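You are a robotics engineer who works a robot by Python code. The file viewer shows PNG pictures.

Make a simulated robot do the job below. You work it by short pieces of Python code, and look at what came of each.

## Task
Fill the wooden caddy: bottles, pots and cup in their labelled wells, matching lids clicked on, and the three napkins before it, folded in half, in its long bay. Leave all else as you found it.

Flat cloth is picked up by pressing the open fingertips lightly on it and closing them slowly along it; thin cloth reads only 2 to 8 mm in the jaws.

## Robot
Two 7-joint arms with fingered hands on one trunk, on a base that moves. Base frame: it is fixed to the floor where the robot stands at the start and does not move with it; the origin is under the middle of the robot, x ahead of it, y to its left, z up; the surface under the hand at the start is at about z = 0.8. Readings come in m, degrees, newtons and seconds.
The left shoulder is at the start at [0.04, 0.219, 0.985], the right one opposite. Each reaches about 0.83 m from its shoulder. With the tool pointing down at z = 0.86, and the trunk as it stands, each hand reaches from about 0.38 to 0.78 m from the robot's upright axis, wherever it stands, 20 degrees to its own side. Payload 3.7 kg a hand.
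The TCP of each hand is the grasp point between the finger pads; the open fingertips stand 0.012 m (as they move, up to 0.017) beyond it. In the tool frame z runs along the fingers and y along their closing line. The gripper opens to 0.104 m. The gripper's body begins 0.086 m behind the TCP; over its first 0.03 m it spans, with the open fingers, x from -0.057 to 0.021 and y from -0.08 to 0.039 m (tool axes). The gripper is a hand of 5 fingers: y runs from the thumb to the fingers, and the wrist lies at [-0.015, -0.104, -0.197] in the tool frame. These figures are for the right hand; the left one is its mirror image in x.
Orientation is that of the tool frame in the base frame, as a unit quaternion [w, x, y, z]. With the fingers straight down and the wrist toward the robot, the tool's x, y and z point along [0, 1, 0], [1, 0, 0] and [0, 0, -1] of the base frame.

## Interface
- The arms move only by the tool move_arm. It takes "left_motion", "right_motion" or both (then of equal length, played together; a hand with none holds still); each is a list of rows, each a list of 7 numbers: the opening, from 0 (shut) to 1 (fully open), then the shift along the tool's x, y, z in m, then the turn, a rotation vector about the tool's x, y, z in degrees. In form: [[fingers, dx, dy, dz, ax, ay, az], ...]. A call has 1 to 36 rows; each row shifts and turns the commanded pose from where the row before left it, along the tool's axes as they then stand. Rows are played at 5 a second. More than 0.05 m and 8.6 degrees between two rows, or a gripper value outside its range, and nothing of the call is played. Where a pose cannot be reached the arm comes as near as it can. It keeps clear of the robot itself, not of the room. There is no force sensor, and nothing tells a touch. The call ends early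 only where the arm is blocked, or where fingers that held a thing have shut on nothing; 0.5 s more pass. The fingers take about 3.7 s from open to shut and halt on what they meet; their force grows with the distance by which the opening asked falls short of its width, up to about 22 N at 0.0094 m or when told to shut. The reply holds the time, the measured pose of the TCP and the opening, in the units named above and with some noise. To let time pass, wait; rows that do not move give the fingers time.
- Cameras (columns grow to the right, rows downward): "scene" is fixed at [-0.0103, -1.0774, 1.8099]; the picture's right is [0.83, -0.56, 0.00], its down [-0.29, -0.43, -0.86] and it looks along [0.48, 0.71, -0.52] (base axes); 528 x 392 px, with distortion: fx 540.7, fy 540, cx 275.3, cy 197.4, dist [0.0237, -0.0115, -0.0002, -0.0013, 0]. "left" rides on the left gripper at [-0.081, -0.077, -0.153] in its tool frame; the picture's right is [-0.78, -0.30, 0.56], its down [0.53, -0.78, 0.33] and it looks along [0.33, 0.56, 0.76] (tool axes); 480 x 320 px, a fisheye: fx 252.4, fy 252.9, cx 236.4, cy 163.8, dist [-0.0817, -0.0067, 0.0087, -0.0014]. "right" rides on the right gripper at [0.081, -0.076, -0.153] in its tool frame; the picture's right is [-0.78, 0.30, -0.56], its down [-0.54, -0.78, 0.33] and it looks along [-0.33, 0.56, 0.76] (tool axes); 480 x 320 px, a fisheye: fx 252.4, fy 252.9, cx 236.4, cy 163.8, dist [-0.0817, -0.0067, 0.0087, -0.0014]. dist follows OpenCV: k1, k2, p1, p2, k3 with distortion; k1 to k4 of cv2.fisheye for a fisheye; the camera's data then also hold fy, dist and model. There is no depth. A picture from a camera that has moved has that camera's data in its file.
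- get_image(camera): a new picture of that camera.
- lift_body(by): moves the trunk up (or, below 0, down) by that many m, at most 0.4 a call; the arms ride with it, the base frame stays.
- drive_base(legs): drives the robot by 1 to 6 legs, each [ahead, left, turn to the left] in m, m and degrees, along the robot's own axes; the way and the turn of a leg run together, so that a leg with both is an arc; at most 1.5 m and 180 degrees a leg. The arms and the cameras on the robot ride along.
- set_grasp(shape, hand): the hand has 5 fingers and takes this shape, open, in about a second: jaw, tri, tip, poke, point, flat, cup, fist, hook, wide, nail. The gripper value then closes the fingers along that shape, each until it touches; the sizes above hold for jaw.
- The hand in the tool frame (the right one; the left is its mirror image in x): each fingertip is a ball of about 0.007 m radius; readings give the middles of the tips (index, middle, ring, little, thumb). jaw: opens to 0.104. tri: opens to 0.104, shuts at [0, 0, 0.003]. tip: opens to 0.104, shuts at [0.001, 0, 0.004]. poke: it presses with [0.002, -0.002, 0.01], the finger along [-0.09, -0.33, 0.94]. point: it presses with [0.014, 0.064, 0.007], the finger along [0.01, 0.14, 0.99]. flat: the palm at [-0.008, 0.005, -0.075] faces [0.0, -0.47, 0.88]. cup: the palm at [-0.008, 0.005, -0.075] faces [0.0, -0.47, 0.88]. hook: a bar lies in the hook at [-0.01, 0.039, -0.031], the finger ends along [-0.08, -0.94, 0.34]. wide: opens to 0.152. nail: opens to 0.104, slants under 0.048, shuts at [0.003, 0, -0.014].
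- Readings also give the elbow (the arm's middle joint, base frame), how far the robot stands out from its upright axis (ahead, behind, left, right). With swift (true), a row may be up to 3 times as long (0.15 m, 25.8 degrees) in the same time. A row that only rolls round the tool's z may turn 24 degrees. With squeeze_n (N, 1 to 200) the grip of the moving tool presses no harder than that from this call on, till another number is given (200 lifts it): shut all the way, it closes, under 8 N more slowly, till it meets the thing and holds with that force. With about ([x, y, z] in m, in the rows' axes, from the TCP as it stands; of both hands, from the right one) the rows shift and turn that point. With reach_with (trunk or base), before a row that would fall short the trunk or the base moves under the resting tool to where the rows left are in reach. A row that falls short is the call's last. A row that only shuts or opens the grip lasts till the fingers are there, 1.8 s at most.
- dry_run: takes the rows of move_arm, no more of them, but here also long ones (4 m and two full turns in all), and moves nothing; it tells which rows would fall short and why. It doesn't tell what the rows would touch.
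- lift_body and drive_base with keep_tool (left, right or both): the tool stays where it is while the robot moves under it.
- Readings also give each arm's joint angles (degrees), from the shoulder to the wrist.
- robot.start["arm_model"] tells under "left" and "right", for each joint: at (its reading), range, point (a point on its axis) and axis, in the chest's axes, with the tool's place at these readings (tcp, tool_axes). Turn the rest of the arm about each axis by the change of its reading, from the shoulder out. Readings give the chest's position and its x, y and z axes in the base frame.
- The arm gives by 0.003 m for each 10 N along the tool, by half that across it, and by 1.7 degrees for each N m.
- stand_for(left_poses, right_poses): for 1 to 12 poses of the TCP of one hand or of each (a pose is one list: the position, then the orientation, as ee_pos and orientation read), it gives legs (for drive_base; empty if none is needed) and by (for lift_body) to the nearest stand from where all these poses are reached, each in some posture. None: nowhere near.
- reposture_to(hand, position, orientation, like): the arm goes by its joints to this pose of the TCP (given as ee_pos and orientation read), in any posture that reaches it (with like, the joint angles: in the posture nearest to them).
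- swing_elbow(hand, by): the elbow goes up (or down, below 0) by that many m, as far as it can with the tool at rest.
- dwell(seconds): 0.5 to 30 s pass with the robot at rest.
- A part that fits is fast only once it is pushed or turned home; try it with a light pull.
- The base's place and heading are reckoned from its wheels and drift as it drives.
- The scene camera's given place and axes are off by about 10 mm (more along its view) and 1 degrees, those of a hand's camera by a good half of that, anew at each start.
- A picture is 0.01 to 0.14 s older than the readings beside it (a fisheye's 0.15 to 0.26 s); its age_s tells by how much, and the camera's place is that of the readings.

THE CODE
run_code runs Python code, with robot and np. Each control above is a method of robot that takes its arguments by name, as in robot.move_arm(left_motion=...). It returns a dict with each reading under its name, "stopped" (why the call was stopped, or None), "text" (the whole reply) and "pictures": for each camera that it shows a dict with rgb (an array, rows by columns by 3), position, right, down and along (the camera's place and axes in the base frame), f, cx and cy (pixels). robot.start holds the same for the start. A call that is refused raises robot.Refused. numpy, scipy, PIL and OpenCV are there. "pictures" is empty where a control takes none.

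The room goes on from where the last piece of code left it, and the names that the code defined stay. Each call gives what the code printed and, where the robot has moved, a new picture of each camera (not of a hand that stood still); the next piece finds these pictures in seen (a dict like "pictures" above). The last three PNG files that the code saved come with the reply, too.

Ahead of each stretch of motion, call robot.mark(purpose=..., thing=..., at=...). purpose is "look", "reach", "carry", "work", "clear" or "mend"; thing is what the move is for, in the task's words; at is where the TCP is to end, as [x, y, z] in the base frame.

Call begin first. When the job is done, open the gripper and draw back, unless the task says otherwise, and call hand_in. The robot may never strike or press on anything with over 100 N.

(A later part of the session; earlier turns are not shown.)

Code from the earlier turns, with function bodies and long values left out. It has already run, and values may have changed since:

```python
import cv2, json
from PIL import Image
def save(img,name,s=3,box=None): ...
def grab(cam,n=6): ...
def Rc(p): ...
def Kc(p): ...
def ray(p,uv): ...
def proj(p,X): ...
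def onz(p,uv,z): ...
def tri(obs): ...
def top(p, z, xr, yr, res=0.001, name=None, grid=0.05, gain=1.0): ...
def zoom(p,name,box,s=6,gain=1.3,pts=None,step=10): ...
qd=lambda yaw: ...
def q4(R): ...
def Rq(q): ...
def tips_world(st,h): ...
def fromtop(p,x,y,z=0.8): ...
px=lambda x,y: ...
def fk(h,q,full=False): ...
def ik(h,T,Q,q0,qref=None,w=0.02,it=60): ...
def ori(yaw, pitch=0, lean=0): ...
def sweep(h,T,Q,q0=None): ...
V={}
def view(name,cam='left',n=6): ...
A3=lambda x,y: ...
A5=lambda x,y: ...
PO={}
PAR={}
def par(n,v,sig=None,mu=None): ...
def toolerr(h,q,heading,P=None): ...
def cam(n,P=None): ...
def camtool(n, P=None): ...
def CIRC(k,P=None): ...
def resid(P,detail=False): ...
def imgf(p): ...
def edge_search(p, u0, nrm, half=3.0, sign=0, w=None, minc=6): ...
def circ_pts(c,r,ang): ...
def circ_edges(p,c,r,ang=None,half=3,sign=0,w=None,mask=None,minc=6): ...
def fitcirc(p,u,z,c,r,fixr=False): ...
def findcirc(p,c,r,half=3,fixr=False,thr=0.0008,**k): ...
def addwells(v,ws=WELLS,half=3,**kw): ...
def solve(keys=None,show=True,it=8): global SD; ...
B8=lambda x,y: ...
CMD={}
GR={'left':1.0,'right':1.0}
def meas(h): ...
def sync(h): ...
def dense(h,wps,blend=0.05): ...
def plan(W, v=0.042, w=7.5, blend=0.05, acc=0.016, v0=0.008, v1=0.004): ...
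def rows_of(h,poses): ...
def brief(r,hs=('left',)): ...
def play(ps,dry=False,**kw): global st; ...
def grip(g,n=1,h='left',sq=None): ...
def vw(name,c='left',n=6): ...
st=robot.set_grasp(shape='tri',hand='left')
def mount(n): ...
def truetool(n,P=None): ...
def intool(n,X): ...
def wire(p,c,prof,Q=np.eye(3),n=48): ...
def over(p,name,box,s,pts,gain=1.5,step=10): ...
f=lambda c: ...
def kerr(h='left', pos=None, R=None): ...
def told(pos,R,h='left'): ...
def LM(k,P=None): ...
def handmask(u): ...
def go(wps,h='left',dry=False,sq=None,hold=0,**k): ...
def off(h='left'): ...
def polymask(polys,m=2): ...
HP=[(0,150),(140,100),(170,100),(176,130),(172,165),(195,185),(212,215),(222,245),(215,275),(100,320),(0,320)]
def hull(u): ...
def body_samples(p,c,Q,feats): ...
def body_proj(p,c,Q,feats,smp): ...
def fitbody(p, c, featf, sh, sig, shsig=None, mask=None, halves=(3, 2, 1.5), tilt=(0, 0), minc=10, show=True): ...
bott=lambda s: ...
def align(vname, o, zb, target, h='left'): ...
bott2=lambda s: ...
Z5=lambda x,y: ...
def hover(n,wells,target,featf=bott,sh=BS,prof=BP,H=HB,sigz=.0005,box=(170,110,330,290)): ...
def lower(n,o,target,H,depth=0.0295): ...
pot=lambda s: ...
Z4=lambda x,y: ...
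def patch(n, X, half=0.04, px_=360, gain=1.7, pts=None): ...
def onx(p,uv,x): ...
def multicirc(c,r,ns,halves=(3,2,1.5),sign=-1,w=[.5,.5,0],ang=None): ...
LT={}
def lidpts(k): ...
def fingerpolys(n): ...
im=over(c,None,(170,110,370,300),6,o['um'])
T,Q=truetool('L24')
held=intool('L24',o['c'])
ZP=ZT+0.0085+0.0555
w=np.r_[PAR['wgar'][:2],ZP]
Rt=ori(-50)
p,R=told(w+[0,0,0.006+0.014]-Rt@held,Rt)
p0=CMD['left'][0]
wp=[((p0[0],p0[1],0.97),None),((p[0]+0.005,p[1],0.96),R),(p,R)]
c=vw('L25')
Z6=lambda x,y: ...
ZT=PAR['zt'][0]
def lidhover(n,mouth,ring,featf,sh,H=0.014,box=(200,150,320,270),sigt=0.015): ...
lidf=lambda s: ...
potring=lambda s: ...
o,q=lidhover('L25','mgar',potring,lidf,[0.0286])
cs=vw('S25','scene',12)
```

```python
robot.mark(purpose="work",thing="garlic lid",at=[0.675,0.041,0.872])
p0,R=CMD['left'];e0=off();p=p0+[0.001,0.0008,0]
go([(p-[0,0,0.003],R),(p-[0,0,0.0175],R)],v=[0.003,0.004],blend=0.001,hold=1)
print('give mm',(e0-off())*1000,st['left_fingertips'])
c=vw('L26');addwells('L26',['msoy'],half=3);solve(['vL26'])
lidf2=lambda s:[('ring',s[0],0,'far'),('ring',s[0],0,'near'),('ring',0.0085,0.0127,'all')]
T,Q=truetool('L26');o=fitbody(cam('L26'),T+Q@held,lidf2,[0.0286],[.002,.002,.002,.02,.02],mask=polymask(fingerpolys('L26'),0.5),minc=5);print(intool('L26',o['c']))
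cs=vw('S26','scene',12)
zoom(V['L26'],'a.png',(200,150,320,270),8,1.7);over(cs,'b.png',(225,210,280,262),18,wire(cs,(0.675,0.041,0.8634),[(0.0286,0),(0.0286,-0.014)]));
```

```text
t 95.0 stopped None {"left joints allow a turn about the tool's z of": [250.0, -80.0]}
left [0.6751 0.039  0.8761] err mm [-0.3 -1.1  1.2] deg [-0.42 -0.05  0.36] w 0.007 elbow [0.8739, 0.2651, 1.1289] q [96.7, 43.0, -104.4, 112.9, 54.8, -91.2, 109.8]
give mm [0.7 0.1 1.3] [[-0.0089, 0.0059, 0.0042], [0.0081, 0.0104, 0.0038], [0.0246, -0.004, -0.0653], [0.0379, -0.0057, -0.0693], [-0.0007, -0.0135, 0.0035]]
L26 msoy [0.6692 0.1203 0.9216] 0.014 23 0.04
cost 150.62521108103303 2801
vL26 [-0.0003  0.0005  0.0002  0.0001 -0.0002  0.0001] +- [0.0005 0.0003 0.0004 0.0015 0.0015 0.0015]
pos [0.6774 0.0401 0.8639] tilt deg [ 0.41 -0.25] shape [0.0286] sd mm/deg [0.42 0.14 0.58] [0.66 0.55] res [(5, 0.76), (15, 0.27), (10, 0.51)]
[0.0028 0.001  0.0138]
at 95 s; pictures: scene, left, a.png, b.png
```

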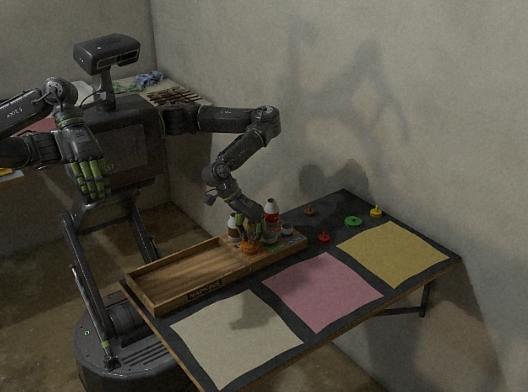

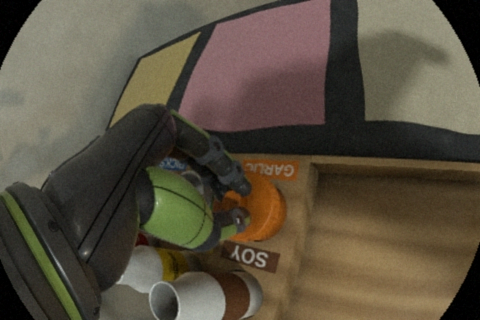

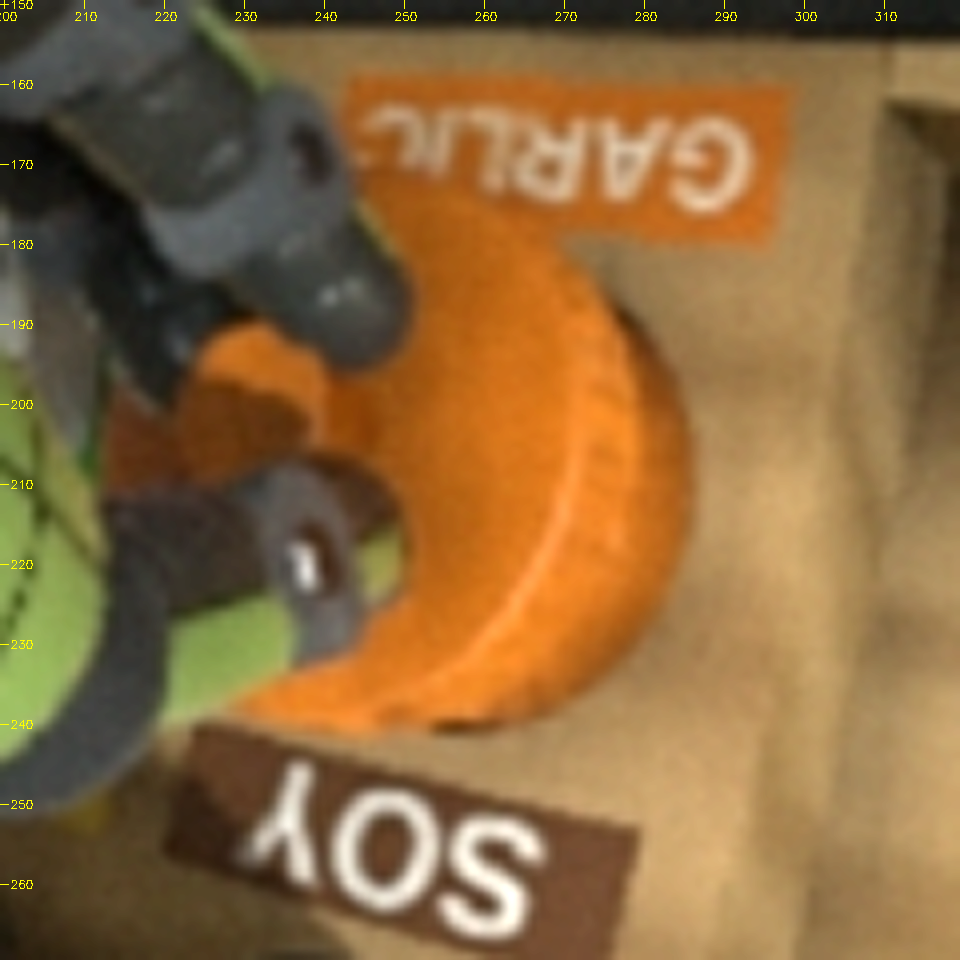

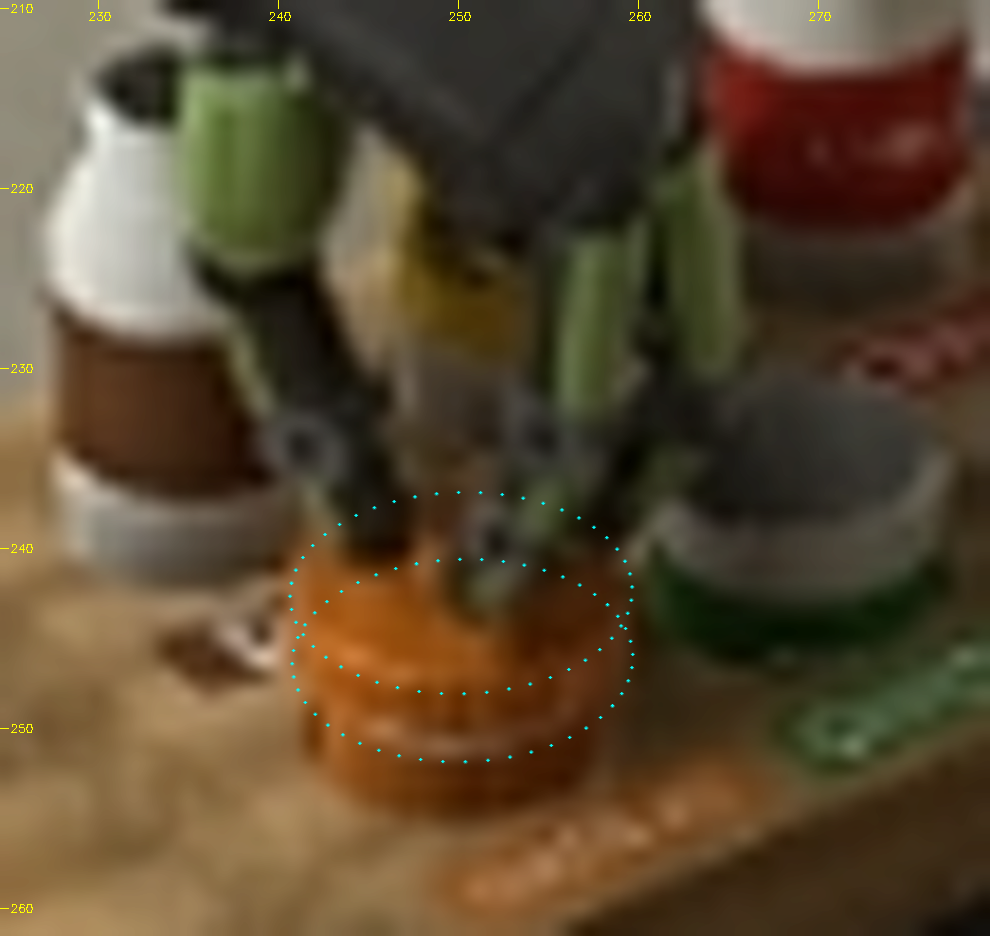

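```python
p0,R=CMD['left']
go([(p0-[0,0,0.007],R)],v=0.003,hold=2)
print('give mm',(e0-off())*1000,st['left_fingertips'])
c=vw('L27');addwells('L27',['msoy'],half=3);solve(['vL27'])
T,Q=truetool('L27');o=fitbody(cam('L27'),T+Q@held,lidf2,[0.0286],[.002,.002,.002,.02,.02],mask=polymask(fingerpolys('L27'),0.5),minc=5);print(intool('L27',o['c']))
cs=vw('S27','scene',12)
zoom(V['L27'],'a.png',(200,150,320,270),8,1.7)
Image.fromarray(np.hstack([zoom(V[n],None,(235,228,267,260),22,1.8) for n in('S26','S27')])).save('b.png')
```

```text
t 96.1 stopped None {"left joints allow a turn about the tool's z of": [250.0, -80.0]}
left [0.675  0.0385 0.8751] err mm [-0.4 -1.6  7.2] deg [-0.61  0.13  0.46] w 0.0073 elbow [0.8729, 0.2639, 1.1269] q [96.3, 43.0, -104.3, 112.6, 54.5, -90.9, 109.7]
give mm [ 0.6 -0.4  7.3] [[-0.0089, 0.0059, 0.0042], [0.0081, 0.0104, 0.0038], [0.0246, -0.004, -0.0653], [0.0379, -0.0057, -0.0693], [-0.0007, -0.0135, 0.0035]]
L27 msoy [0.6693 0.1204 0.9216] 0.014 22 0.05
cost 151.54725249644105 2829
vL27 [-0.0003  0.0005  0.0002  0.     -0.0002  0.0001] +- [0.0005 0.0003 0.0004 0.0015 0.0015 0.0015]
pos [0.6772 0.04   0.8629] tilt deg [-0.39  0.75] shape [0.0286] sd mm/deg [0.51 0.16 0.77] [0.79 0.99] res [(2, 0.58), (12, 0.25), (11, 0.59)]
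[0.003  0.0007 0.0137]
at 96 s; pictures: scene, a.png, b.png
```

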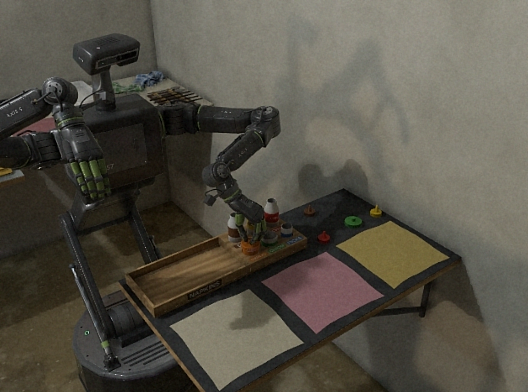

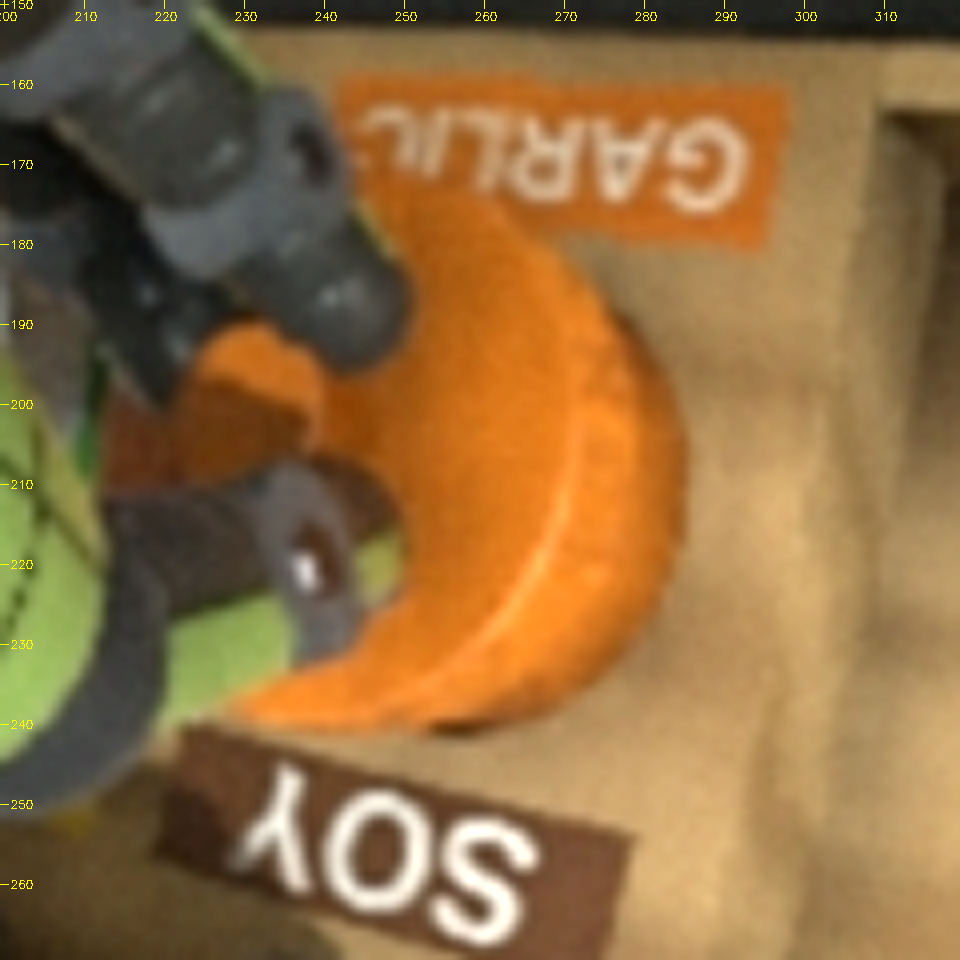

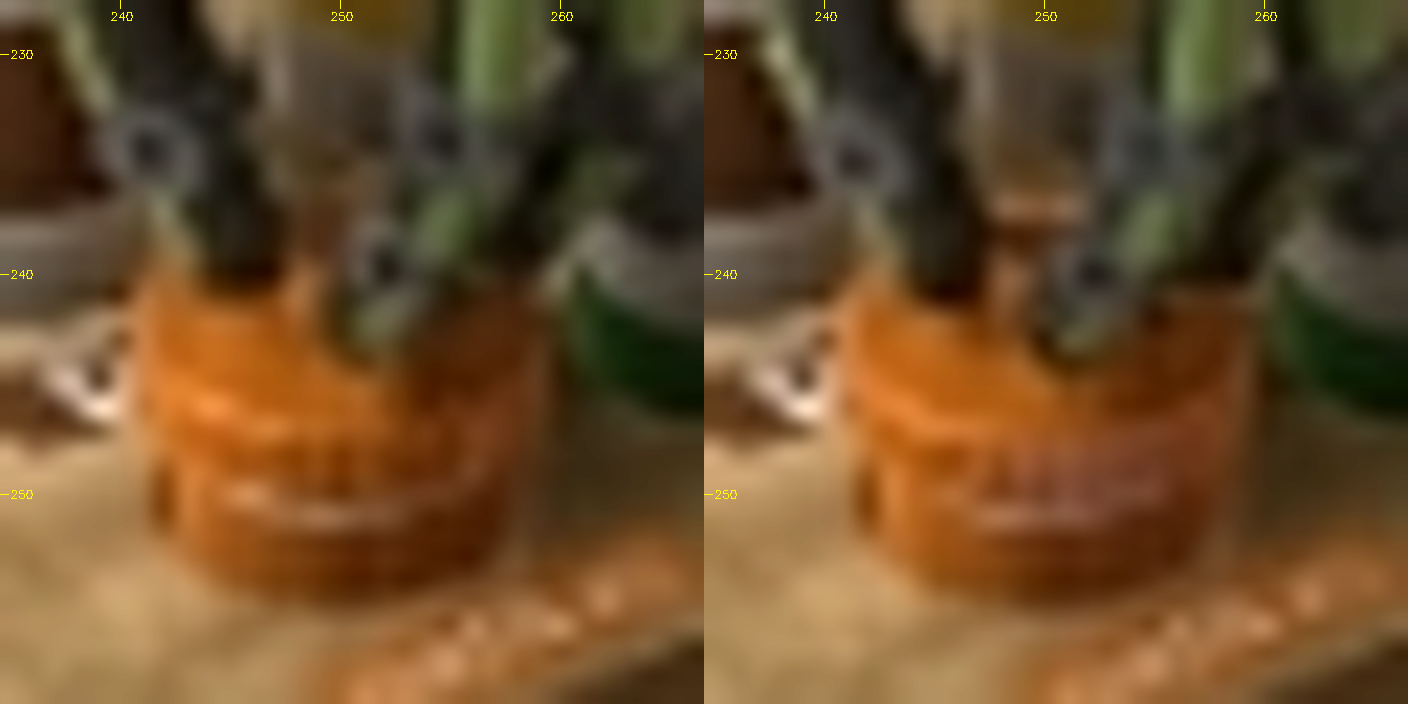

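```python
p0,R=CMD['left']
go([(p0+[0,0,0.0133],R)],v=0.005,hold=1)
print('give mm',(e0-off())*1000,st['left_fingertips'])
c=vw('L28');cs=vw('S28','scene',12)
Image.fromarray(np.hstack([zoom(V[n],None,(230,160,310,260),8,1.7) for n in('L27','L28')])).save('a.png')
Image.fromarray(np.hstack([zoom(V[n],None,(235,228,267,260),22,1.8) for n in('S27','S28')])).save('b.png')
```

```text
t 98.1 stopped None {"left joints allow a turn about the tool's z of": [250.0, -80.0]}
left [0.6758 0.0387 0.88  ] err mm [ 0.4 -1.4 -1.2] deg [-0.39 -0.16  0.46] w 0.006 elbow [0.8741, 0.2652, 1.129] q [96.8, 43.2, -103.8, 113.0, 55.2, -91.8, 109.3]
give mm [ 1.4 -0.2 -1.1] [[-0.0089, 0.0059, 0.0042], [0.0091, 0.0098, 0.0043], [0.0246, -0.004, -0.0653], [0.0379, -0.0057, -0.0693], [-0.0007, -0.0135, 0.0035]]
at 98 s; pictures: scene, left, a.png, b.png
```

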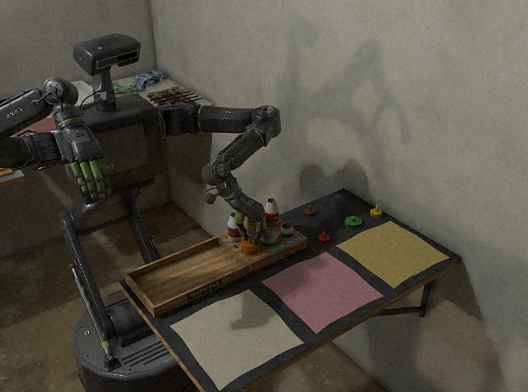

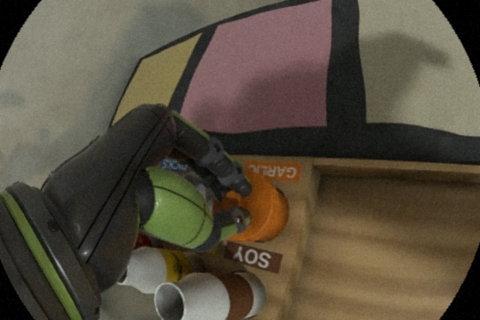

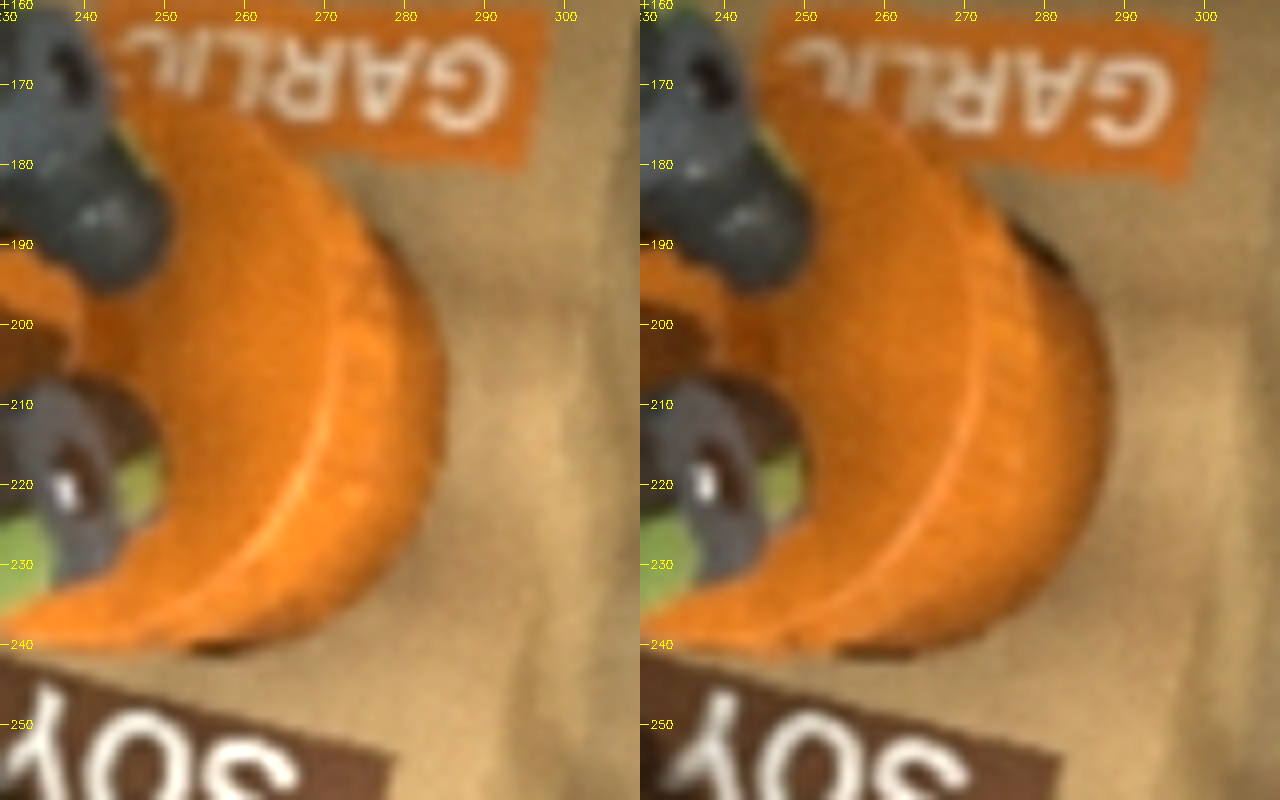

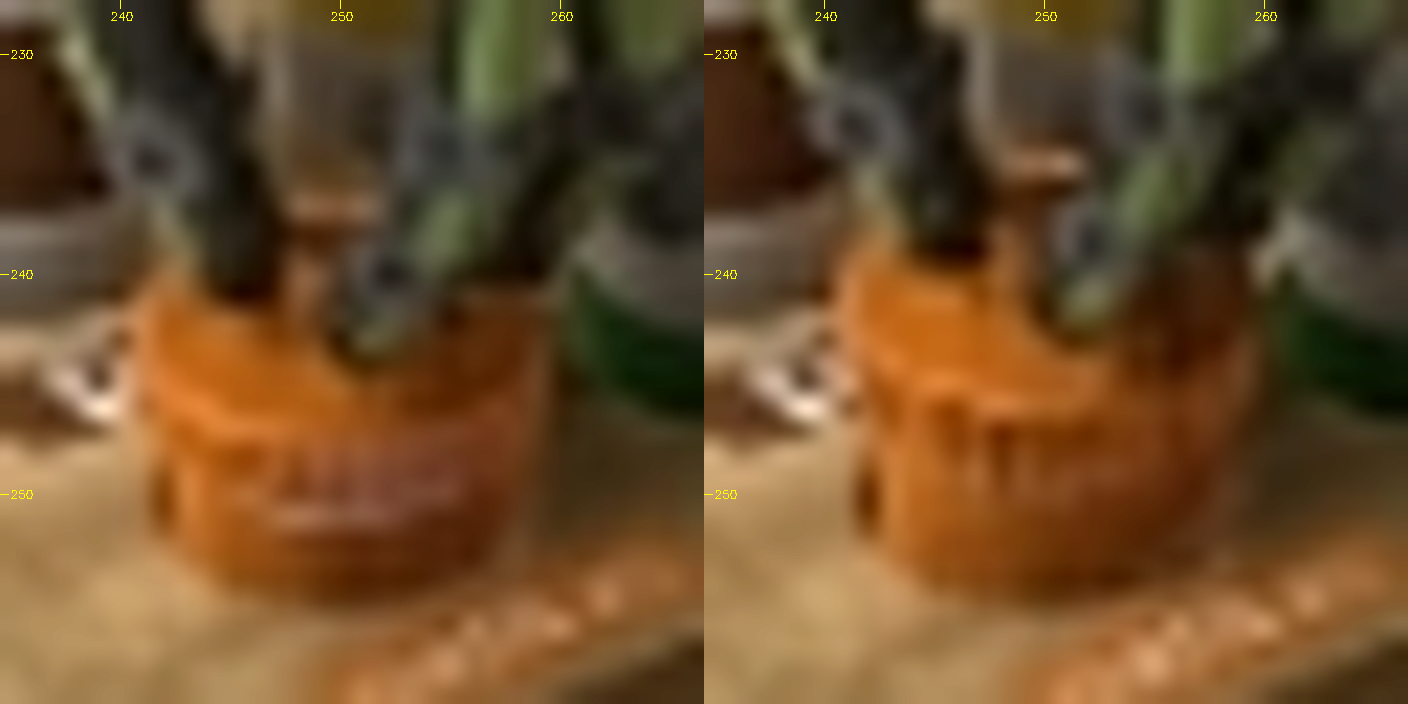

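```python
p0,R=CMD['left']
go([(p0-[0,0,0.006],R)],v=0.004)
robot.mark(purpose="clear",thing="garlic lid",at=[0.675,0.041,0.93])
grip(0.27)
def reach_lid(k,Rt,n,zup,thing,via=None,dz=0.0078):
    y=LT[k][0];robot.mark(purpose="reach",thing=thing,at=[float(y[0]),float(y[1]),0.823])
    sync('left');p0=CMD['left'][0]
    p,R=told(np.r_[y[:2],ZT+0.0142+dz]-Rt@[0,-0.0015,0.0037],Rt);print(p)
    wp=[((p0[0],p0[1],zup),None,0.33)]+([] if via is None else [(via,R,None)])+[((p[0],p[1],min(zup,0.93) if via is not None else zup),R,0.33),(p,R,None)]
    go(wp,blend=0.03,v=[0.03]+[0.042]*(len(wp)-2)+[0.025],hold=1)
    c=vw(n);print(st['left_fingertips'])
    o=fitbody(c,np.r_[y[:2],ZT+0.0142],lambda s:[('ring',s[0],0,'far',-1,[.5,.5,0]),('ring',s[0],0,'near',-1,[.5,.5,0])],[y[3]],[.003,.003,.0005,.002,.002],mask=polymask(fingerpolys(n),0.5),halves=(4,2.5,1.5),minc=5)
    print('in tool',intool(n,o['c']));over(c,'a.png',(170,110,370,300),5,o['um'],1.7);return o
o=reach_lid('green',ori(-50),'L29',0.935,"onion lid")
```

```text
t 98.8 stopped None {"left joints allow a turn about the tool's z of": [250.0, -80.0]}
left [0.6759 0.0397 0.8752] err mm [ 0.5 -0.4  0. ] deg [-0.53 -0.09  0.46] w 0.006 elbow [0.874, 0.2649, 1.1271] q [96.2, 43.2, -104.0, 113.1, 54.5, -91.6, 109.8]
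t 100.7 stopped None {"left joints allow a turn about the tool's z of": [250.0, -80.0]}
left [0.6742 0.0406 0.8747] err mm [-1.2  0.5 -0.5] deg [ 0.05 -0.    0.21] w 0.029 elbow [0.8739, 0.265, 1.1259] q [96.1, 43.1, -103.9, 112.8, 55.0, -91.4, 109.4]
[1.0702 0.0244 0.8208]
t 104.6 stopped None {"left joints allow a turn about the tool's z of": [60.0, -80.0]}
left [1.0726 0.0228 0.8212] err mm [ 2.4 -1.6  0.4] deg [-0.18 -0.17 -0.24] w 0.0333 elbow [0.9589, 0.392, 1.095] q [87.8, 71.0, -104.2, 67.1, 68.3, -45.6, 46.2]
[[-0.0087, 0.0238, 0.0044], [0.009, 0.0241, 0.0044], [0.0242, -0.0071, -0.0551], [0.0371, -0.0086, -0.0621], [-0.0005, -0.0254, 0.0032]]
pos [1.0685 0.0252 0.8105] tilt deg [0.   0.07] shape [0.0286] sd mm/deg [0.24 0.14 0.38] [0.11 0.11] res [(9, 0.39), (13, 0.34)]
in tool [-0.0006 -0.0055  0.0128]
at 105 s; pictures: scene, left, a.png
```

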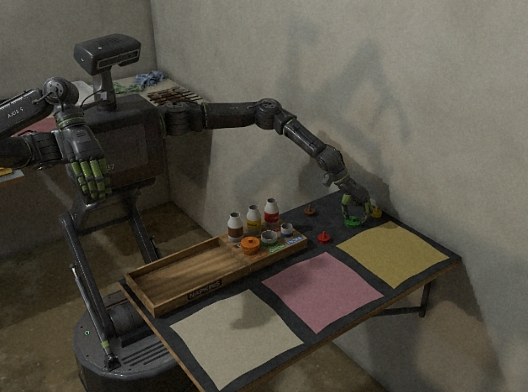

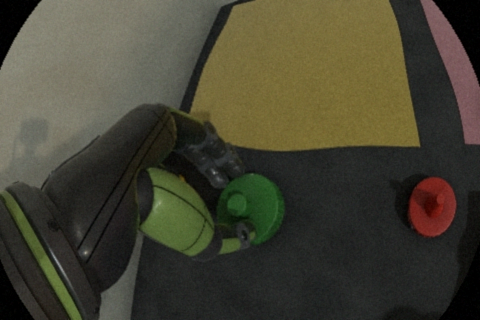

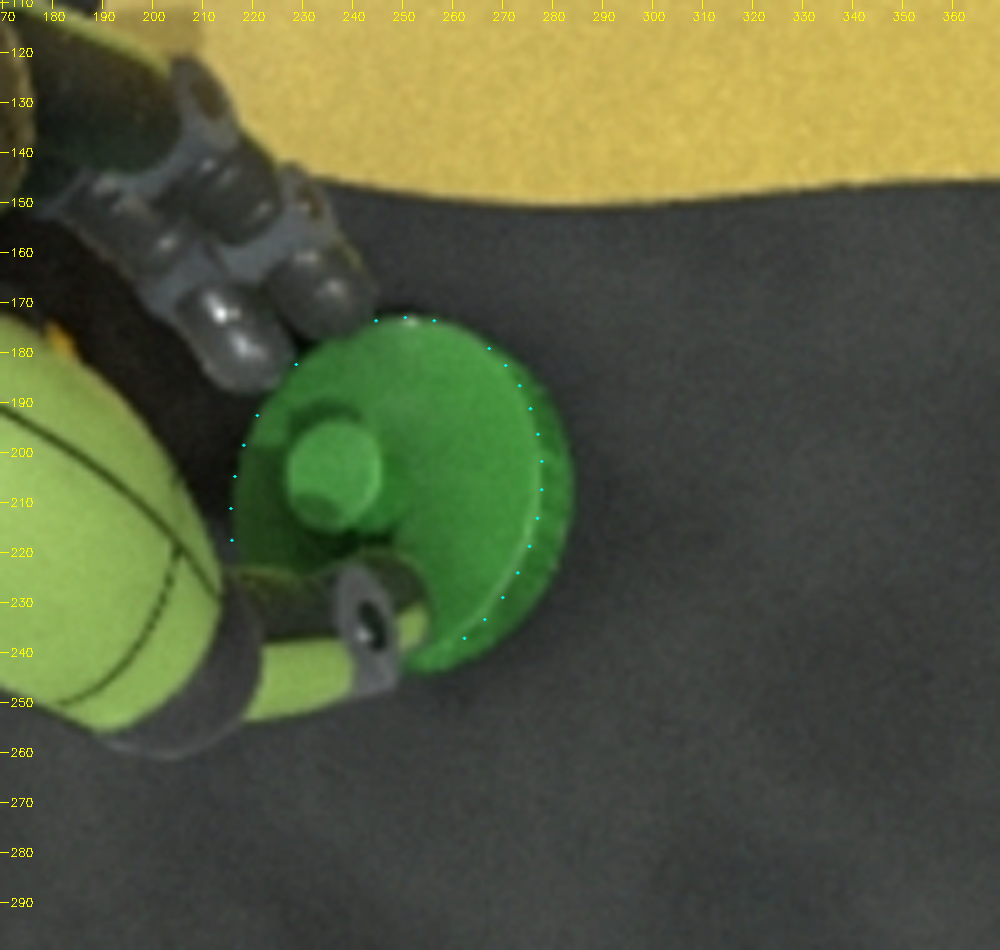

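```python
def close_on(n,o,sq=12,want=(0.0,-0.0012)):
    d=intool(n,o['c'])[:2]-want;p,R=CMD['left'];q=p+R@np.r_[d,0];q[2]=p[2]
    if np.linalg.norm(d)>0.0015: play({'left':[(q,R,GR['left']-0.03),(q,R,0)]},squeeze_n=sq)
    else: grip(0,sq=sq)
    print(st['left_fingertips'])
close_on('L29',o)
c=vw('L30');T,Q=truetool('L30')
o=fitbody(c,T+Q@[0.001,-0.001,0.0128],lambda s:[('ring',s[0],0,'far',-1,[.5,.5,0]),('ring',s[0],0,'near',-1,[.5,.5,0]),('ring',0.0085,0.0127,'all')],[0.0286],[.002,.002,.0005,.005,.005],mask=polymask(fingerpolys('L30'),0.5),halves=(3,2,1.5),minc=5);held=intool('L30',o['c']);print(held)
w=PAR['moni'][:3];Rt=ori(-50);p,R=told(w+[0,0,0.006+0.014]-Rt@held,Rt);p0=CMD['left'][0];p=p+off()
robot.mark(purpose="carry",thing="onion lid",at=[float(w[0]),float(w[1]),0.876])
wp=[((p0[0],p0[1],0.925),None),((p[0]+0.003,p[1]-0.003,0.925),R),(p,R)]
go(wp,blend=[0.045,0.02],hold=2)
c=vw('L31');addwells('L31',['mvin'],half=3);solve(['vL31'])
o,q=lidhover('L31','moni',potring,lidf,[0.0286])
cs=vw('S31','scene',12)
over(cs,'b.png',(240,203,295,255),18,np.vstack([wire(cs,o['c'],[(0.0286,0),(0.0286,-0.014)],o['Q']),wire(cs,q['c'],[(0.0256,-0.0125)])]));
```

```text
t 106.4 stopped None {"left joints allow a turn about the tool's z of": [60.0, -80.0]}
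left [1.069  0.0264 0.8211] err mm [ 2.  -0.9  0.3] deg [-0.07 -0.14 -0.13] w 0.0145 elbow [0.9599, 0.395, 1.0999] q [90.4, 71.7, -107.8, 69.2, 67.8, -45.3, 48.3]
[[-0.0083, 0.0129, 0.0024], [0.0093, 0.0137, 0.0031], [0.0247, -0.0046, -0.0654], [0.0368, -0.0061, -0.0702], [-0.0009, -0.0103, 0.0023]]
pos [1.0713 0.0238 0.8109] tilt deg [-0.02 -0.2 ] shape [0.0286] sd mm/deg [0.23 0.1  0.35] [0.26 0.24] res [(4, 0.15), (15, 0.14), (12, 0.42)]
[0.0011 0.0025 0.0124]
t 109.7 stopped None {"left joints allow a turn about the tool's z of": [240.0, -90.0]}
left [0.742  0.0473 0.8925] err mm [ 0.9 -1.2  0.1] deg [-0.21 -0.23 -0.2 ] w 0.014 elbow [0.917, 0.3139, 1.129] q [98.7, 54.9, -103.4, 115.5, 54.5, -88.1, 99.9]
L31 mvin [0.7411 0.1269 0.9197] 0.0144 30 0.11
cost 155.14129590435138 2883
vL31 [-0.0007 -0.0008 -0.0013 -0.0004 -0.0001  0.0002] +- [0.0004 0.0003 0.0005 0.0015 0.0015 0.0015]
pos [0.7437 0.0439 0.8802] tilt deg [ 0.96 -0.2 ] shape [0.0286] sd mm/deg [0.22 0.11 0.38] [0.54 0.42] res [(2, 0.6), (13, 0.25), (12, 0.28), (10, 0.52)]
in tool [0.0005 0.0034 0.0124]
pos [0.7443 0.0447 0.8617] tilt deg [-0.  0.] shape [0.] sd mm/deg [0.11 0.14 0.1 ] [0.01 0.01] res [(14, 0.08)]
lid bottom [0.7437 0.0442 0.8662] mouth here [0.7443 0.0447 0.8617] mouth known [0.7452 0.0461 0.8617]
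at 110 s; pictures: scene, left, a.png, b.png
```

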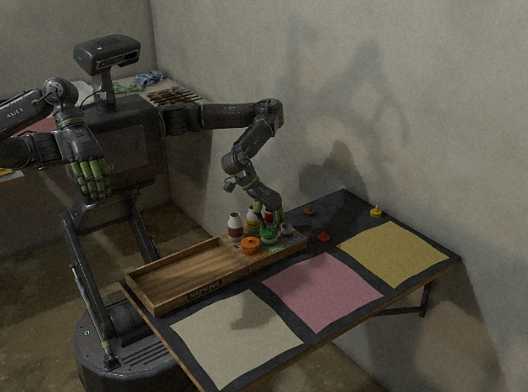

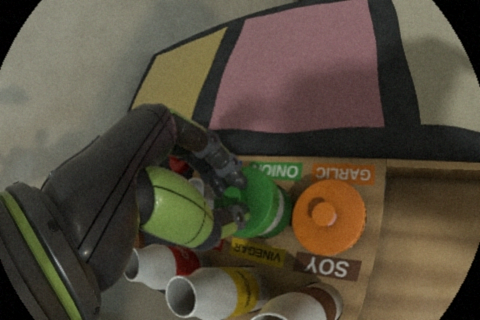

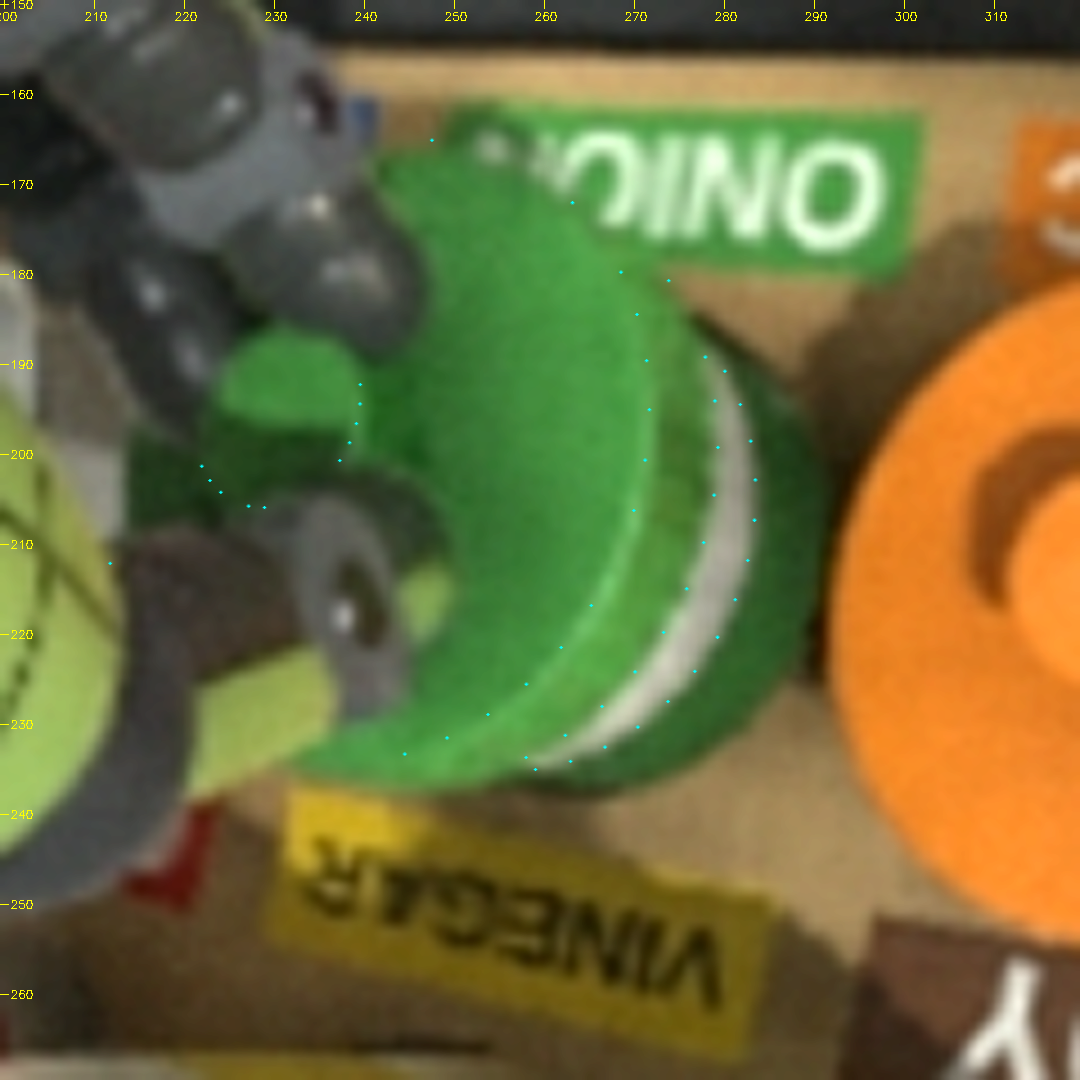

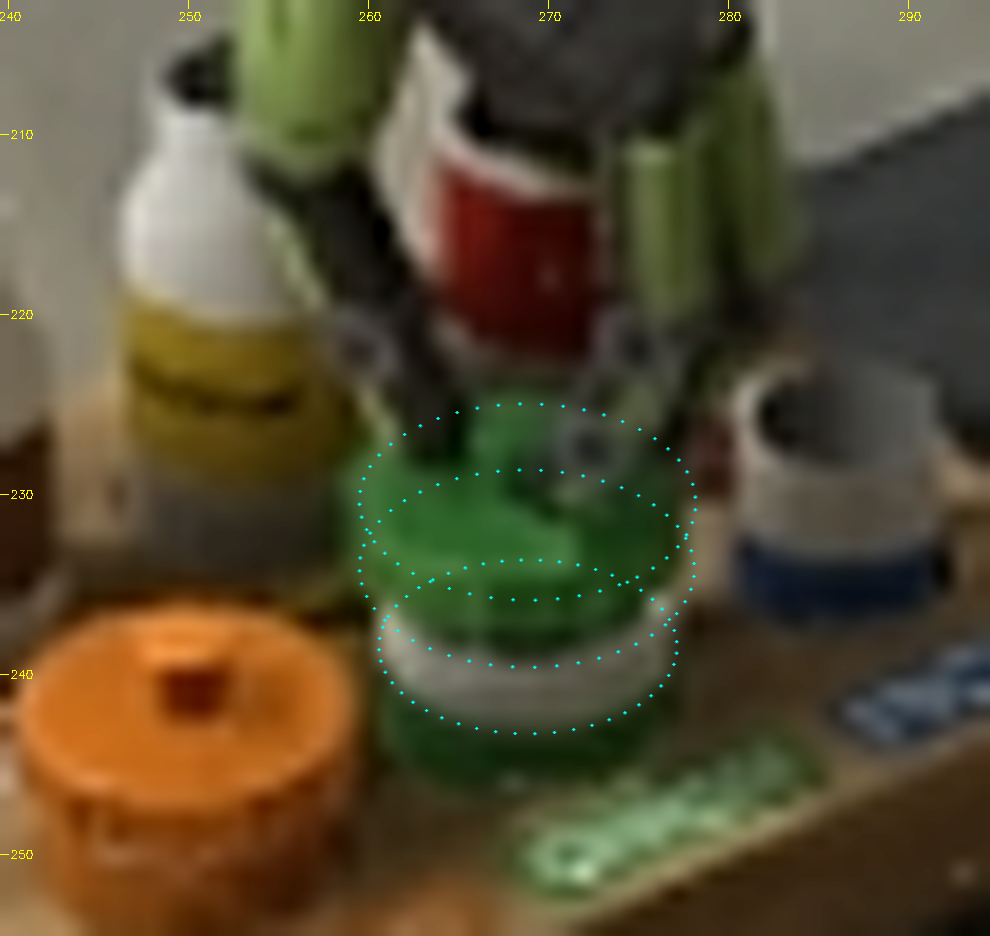

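```python
def press(dxy,down,n,pull=0.006):
    global e0
    p0,R=CMD['left'];e0=off();p=p0+[dxy[0],dxy[1],0]
    go([(p-[0,0,0.003],R),(p-[0,0,down-0.008],R),(p-[0,0,down],R)],v=[0.003,0.005,0.003],blend=0.001,hold=2)
    g=(e0-off());print('give mm',g*1000,st['left_fingertips']);vw('L%da'%n);vw('S%da'%n,'scene',12)
    return g[2]
def pull(g,n,up=0.006):
    p0,R=CMD['left'];go([(p0+[0,0,g+up],R)],v=0.006,hold=1)
    print('give mm',(e0-off())*1000,st['left_fingertips']);vw('L%db'%n);vw('S%db'%n,'scene',12)
def cmp(n,sbox,lbox=(220,150,310,260)):
    Image.fromarray(np.hstack([zoom(V['L%d%s'%(n,k)],None,lbox,7,1.7) for k in'ab'])).save('a.png')
    Image.fromarray(np.hstack([zoom(V['S%d%s'%(n,k)],None,sbox,18,1.8) for k in'ab'])).save('b.png')
robot.mark(purpose="work",thing="onion lid",at=[0.745,0.046,0.872])
g=press((0.0012,0.0007),0.0255,32)
if 0.005<g<0.0105: pull(g,32);cmp(32,(250,215,286,251))
```

```text
t 111.6 stopped None {"left joints allow a turn about the tool's z of": [240.0, -90.0]}
left [0.7426 0.0471 0.8736] err mm [ 0.3 -2.1  6.7] deg [-0.57 -0.24 -0.2 ] w 0.0163 elbow [0.9169, 0.3131, 1.123] q [97.0, 54.8, -105.5, 115.1, 51.8, -85.7, 101.6]
give mm [-0.6 -0.9  6.6] [[-0.0083, 0.0117, 0.0029], [0.008, 0.0128, 0.0018], [0.0252, -0.0055, -0.0663], [0.0369, -0.005, -0.0712], [-0.001, -0.0098, 0.0009]]
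t 113.1 stopped None {"left joints allow a turn about the tool's z of": [240.0, -90.0]}
left [0.7438 0.0479 0.8784] err mm [ 1.5 -1.3 -1.1] deg [-0.21 -0.23 -0.2 ] w 0.016 elbow [0.9179, 0.3138, 1.1249] q [97.5, 55.0, -104.9, 115.4, 52.8, -86.6, 100.9]
give mm [ 0.6 -0.1 -1.2] [[-0.0076, 0.0126, 0.0027], [0.0092, 0.0131, 0.0038], [0.0252, -0.0055, -0.0663], [0.0369, -0.005, -0.0712], [-0.001, -0.0098, 0.0009]]
at 113 s; pictures: scene, left, a.png, b.png
```

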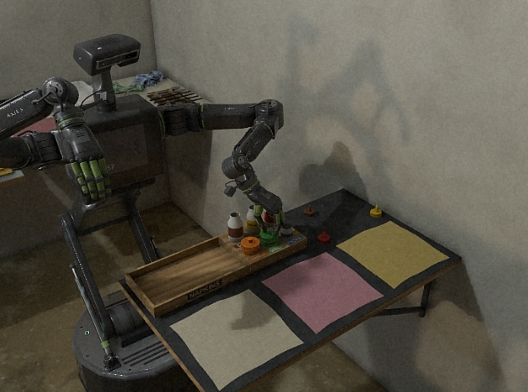

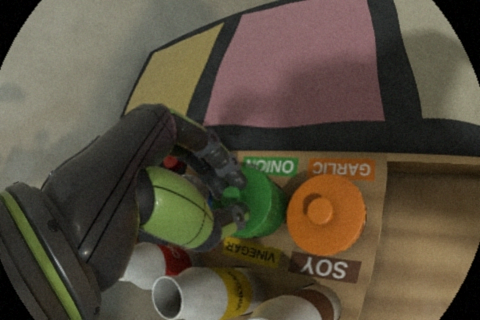

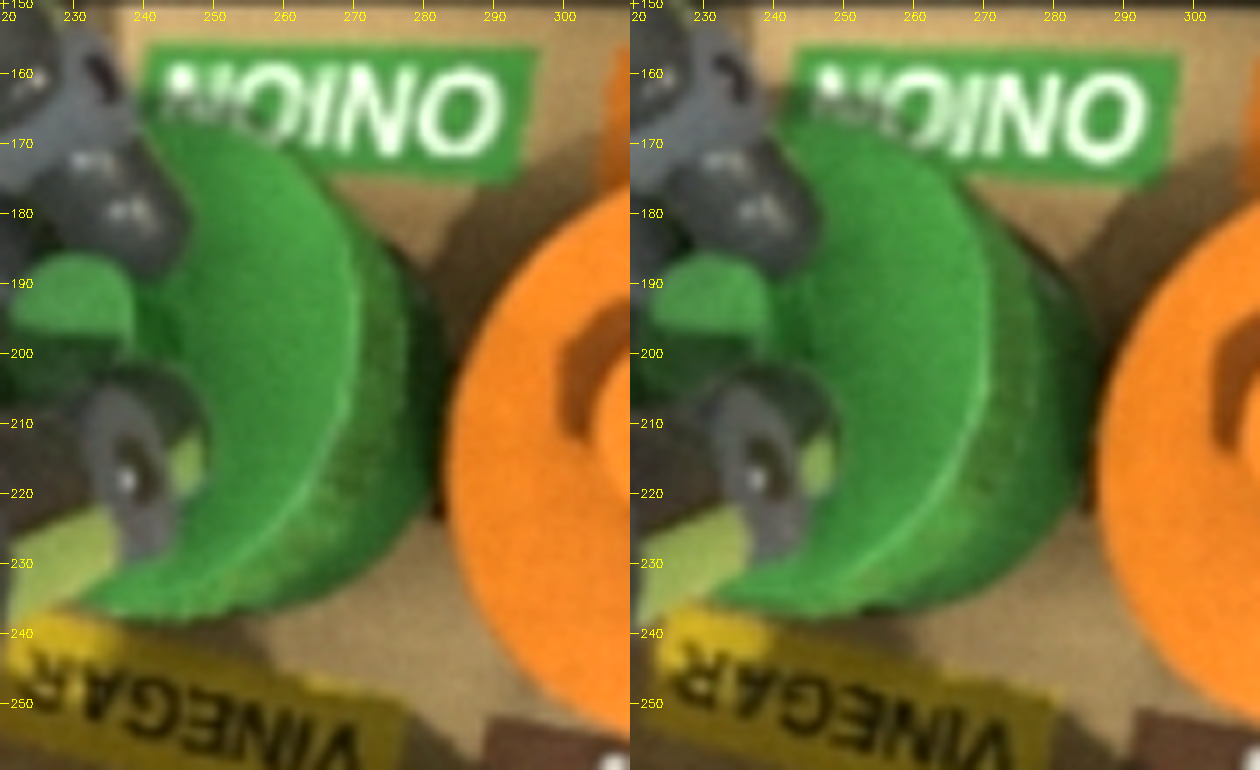

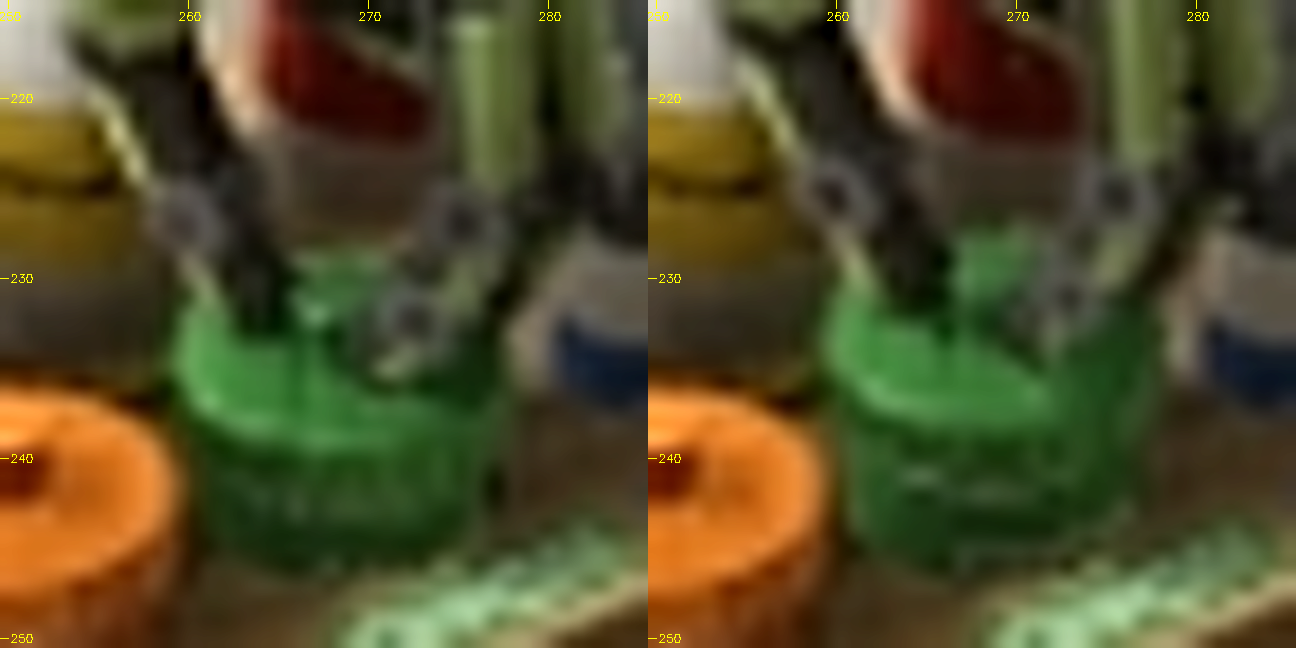

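```python
p0,R=CMD['left']
go([(p0-[0,0,0.006],R)],v=0.004)
robot.mark(purpose="clear",thing="onion lid",at=[0.745,0.046,0.95])
grip(0.27)
o=reach_lid('brown',ori(-82),'L33',0.955,"soy cap")
```

```text
t 114.0 stopped None {"left joints allow a turn about the tool's z of": [240.0, -90.0]}
left [0.7442 0.0475 0.8743] err mm [ 1.9 -1.7  0.8] deg [-0.32 -0.27 -0.2 ] w 0.016 elbow [0.9179, 0.3139, 1.123] q [96.9, 55.0, -105.0, 115.2, 52.1, -86.1, 101.2]
t 115.3 stopped None {"left joints allow a turn about the tool's z of": [240.0, -90.0]}
left [0.7442 0.0468 0.8748] err mm [ 1.9 -2.4  1.3] deg [-0.43 -0.31 -0.2 ] w 0.032 elbow [0.9179, 0.3139, 1.123] q [96.9, 55.0, -104.9, 115.2, 52.0, -86.1, 101.2]
[0.9794 0.1533 0.821 ]
t 118.8 stopped None {"left joints allow a turn about the tool's z of": [170.0, -160.0]}
left [0.9792 0.1559 0.8181] err mm [-0.2  2.6 -2.9] deg [0.2  0.12 0.15] w 0.032 elbow [0.974, 0.5438, 1.0921] q [97.6, 99.0, -112.8, 104.2, 74.0, -40.0, 17.1]
[[-0.0092, 0.024, 0.0041], [0.0086, 0.0242, 0.0041], [0.0252, -0.0067, -0.0548], [0.0376, -0.0075, -0.0617], [0.0003, -0.025, 0.0028]]
pos [0.9801 0.1545 0.8114] tilt deg [ 0.01 -0.02] shape [0.0196] sd mm/deg [0.22 0.2  0.39] [0.11 0.11] res [(12, 0.5), (12, 0.15)]
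in tool [0.0007 0.0001 0.0086]
at 119 s; pictures: scene, left, a.png
```

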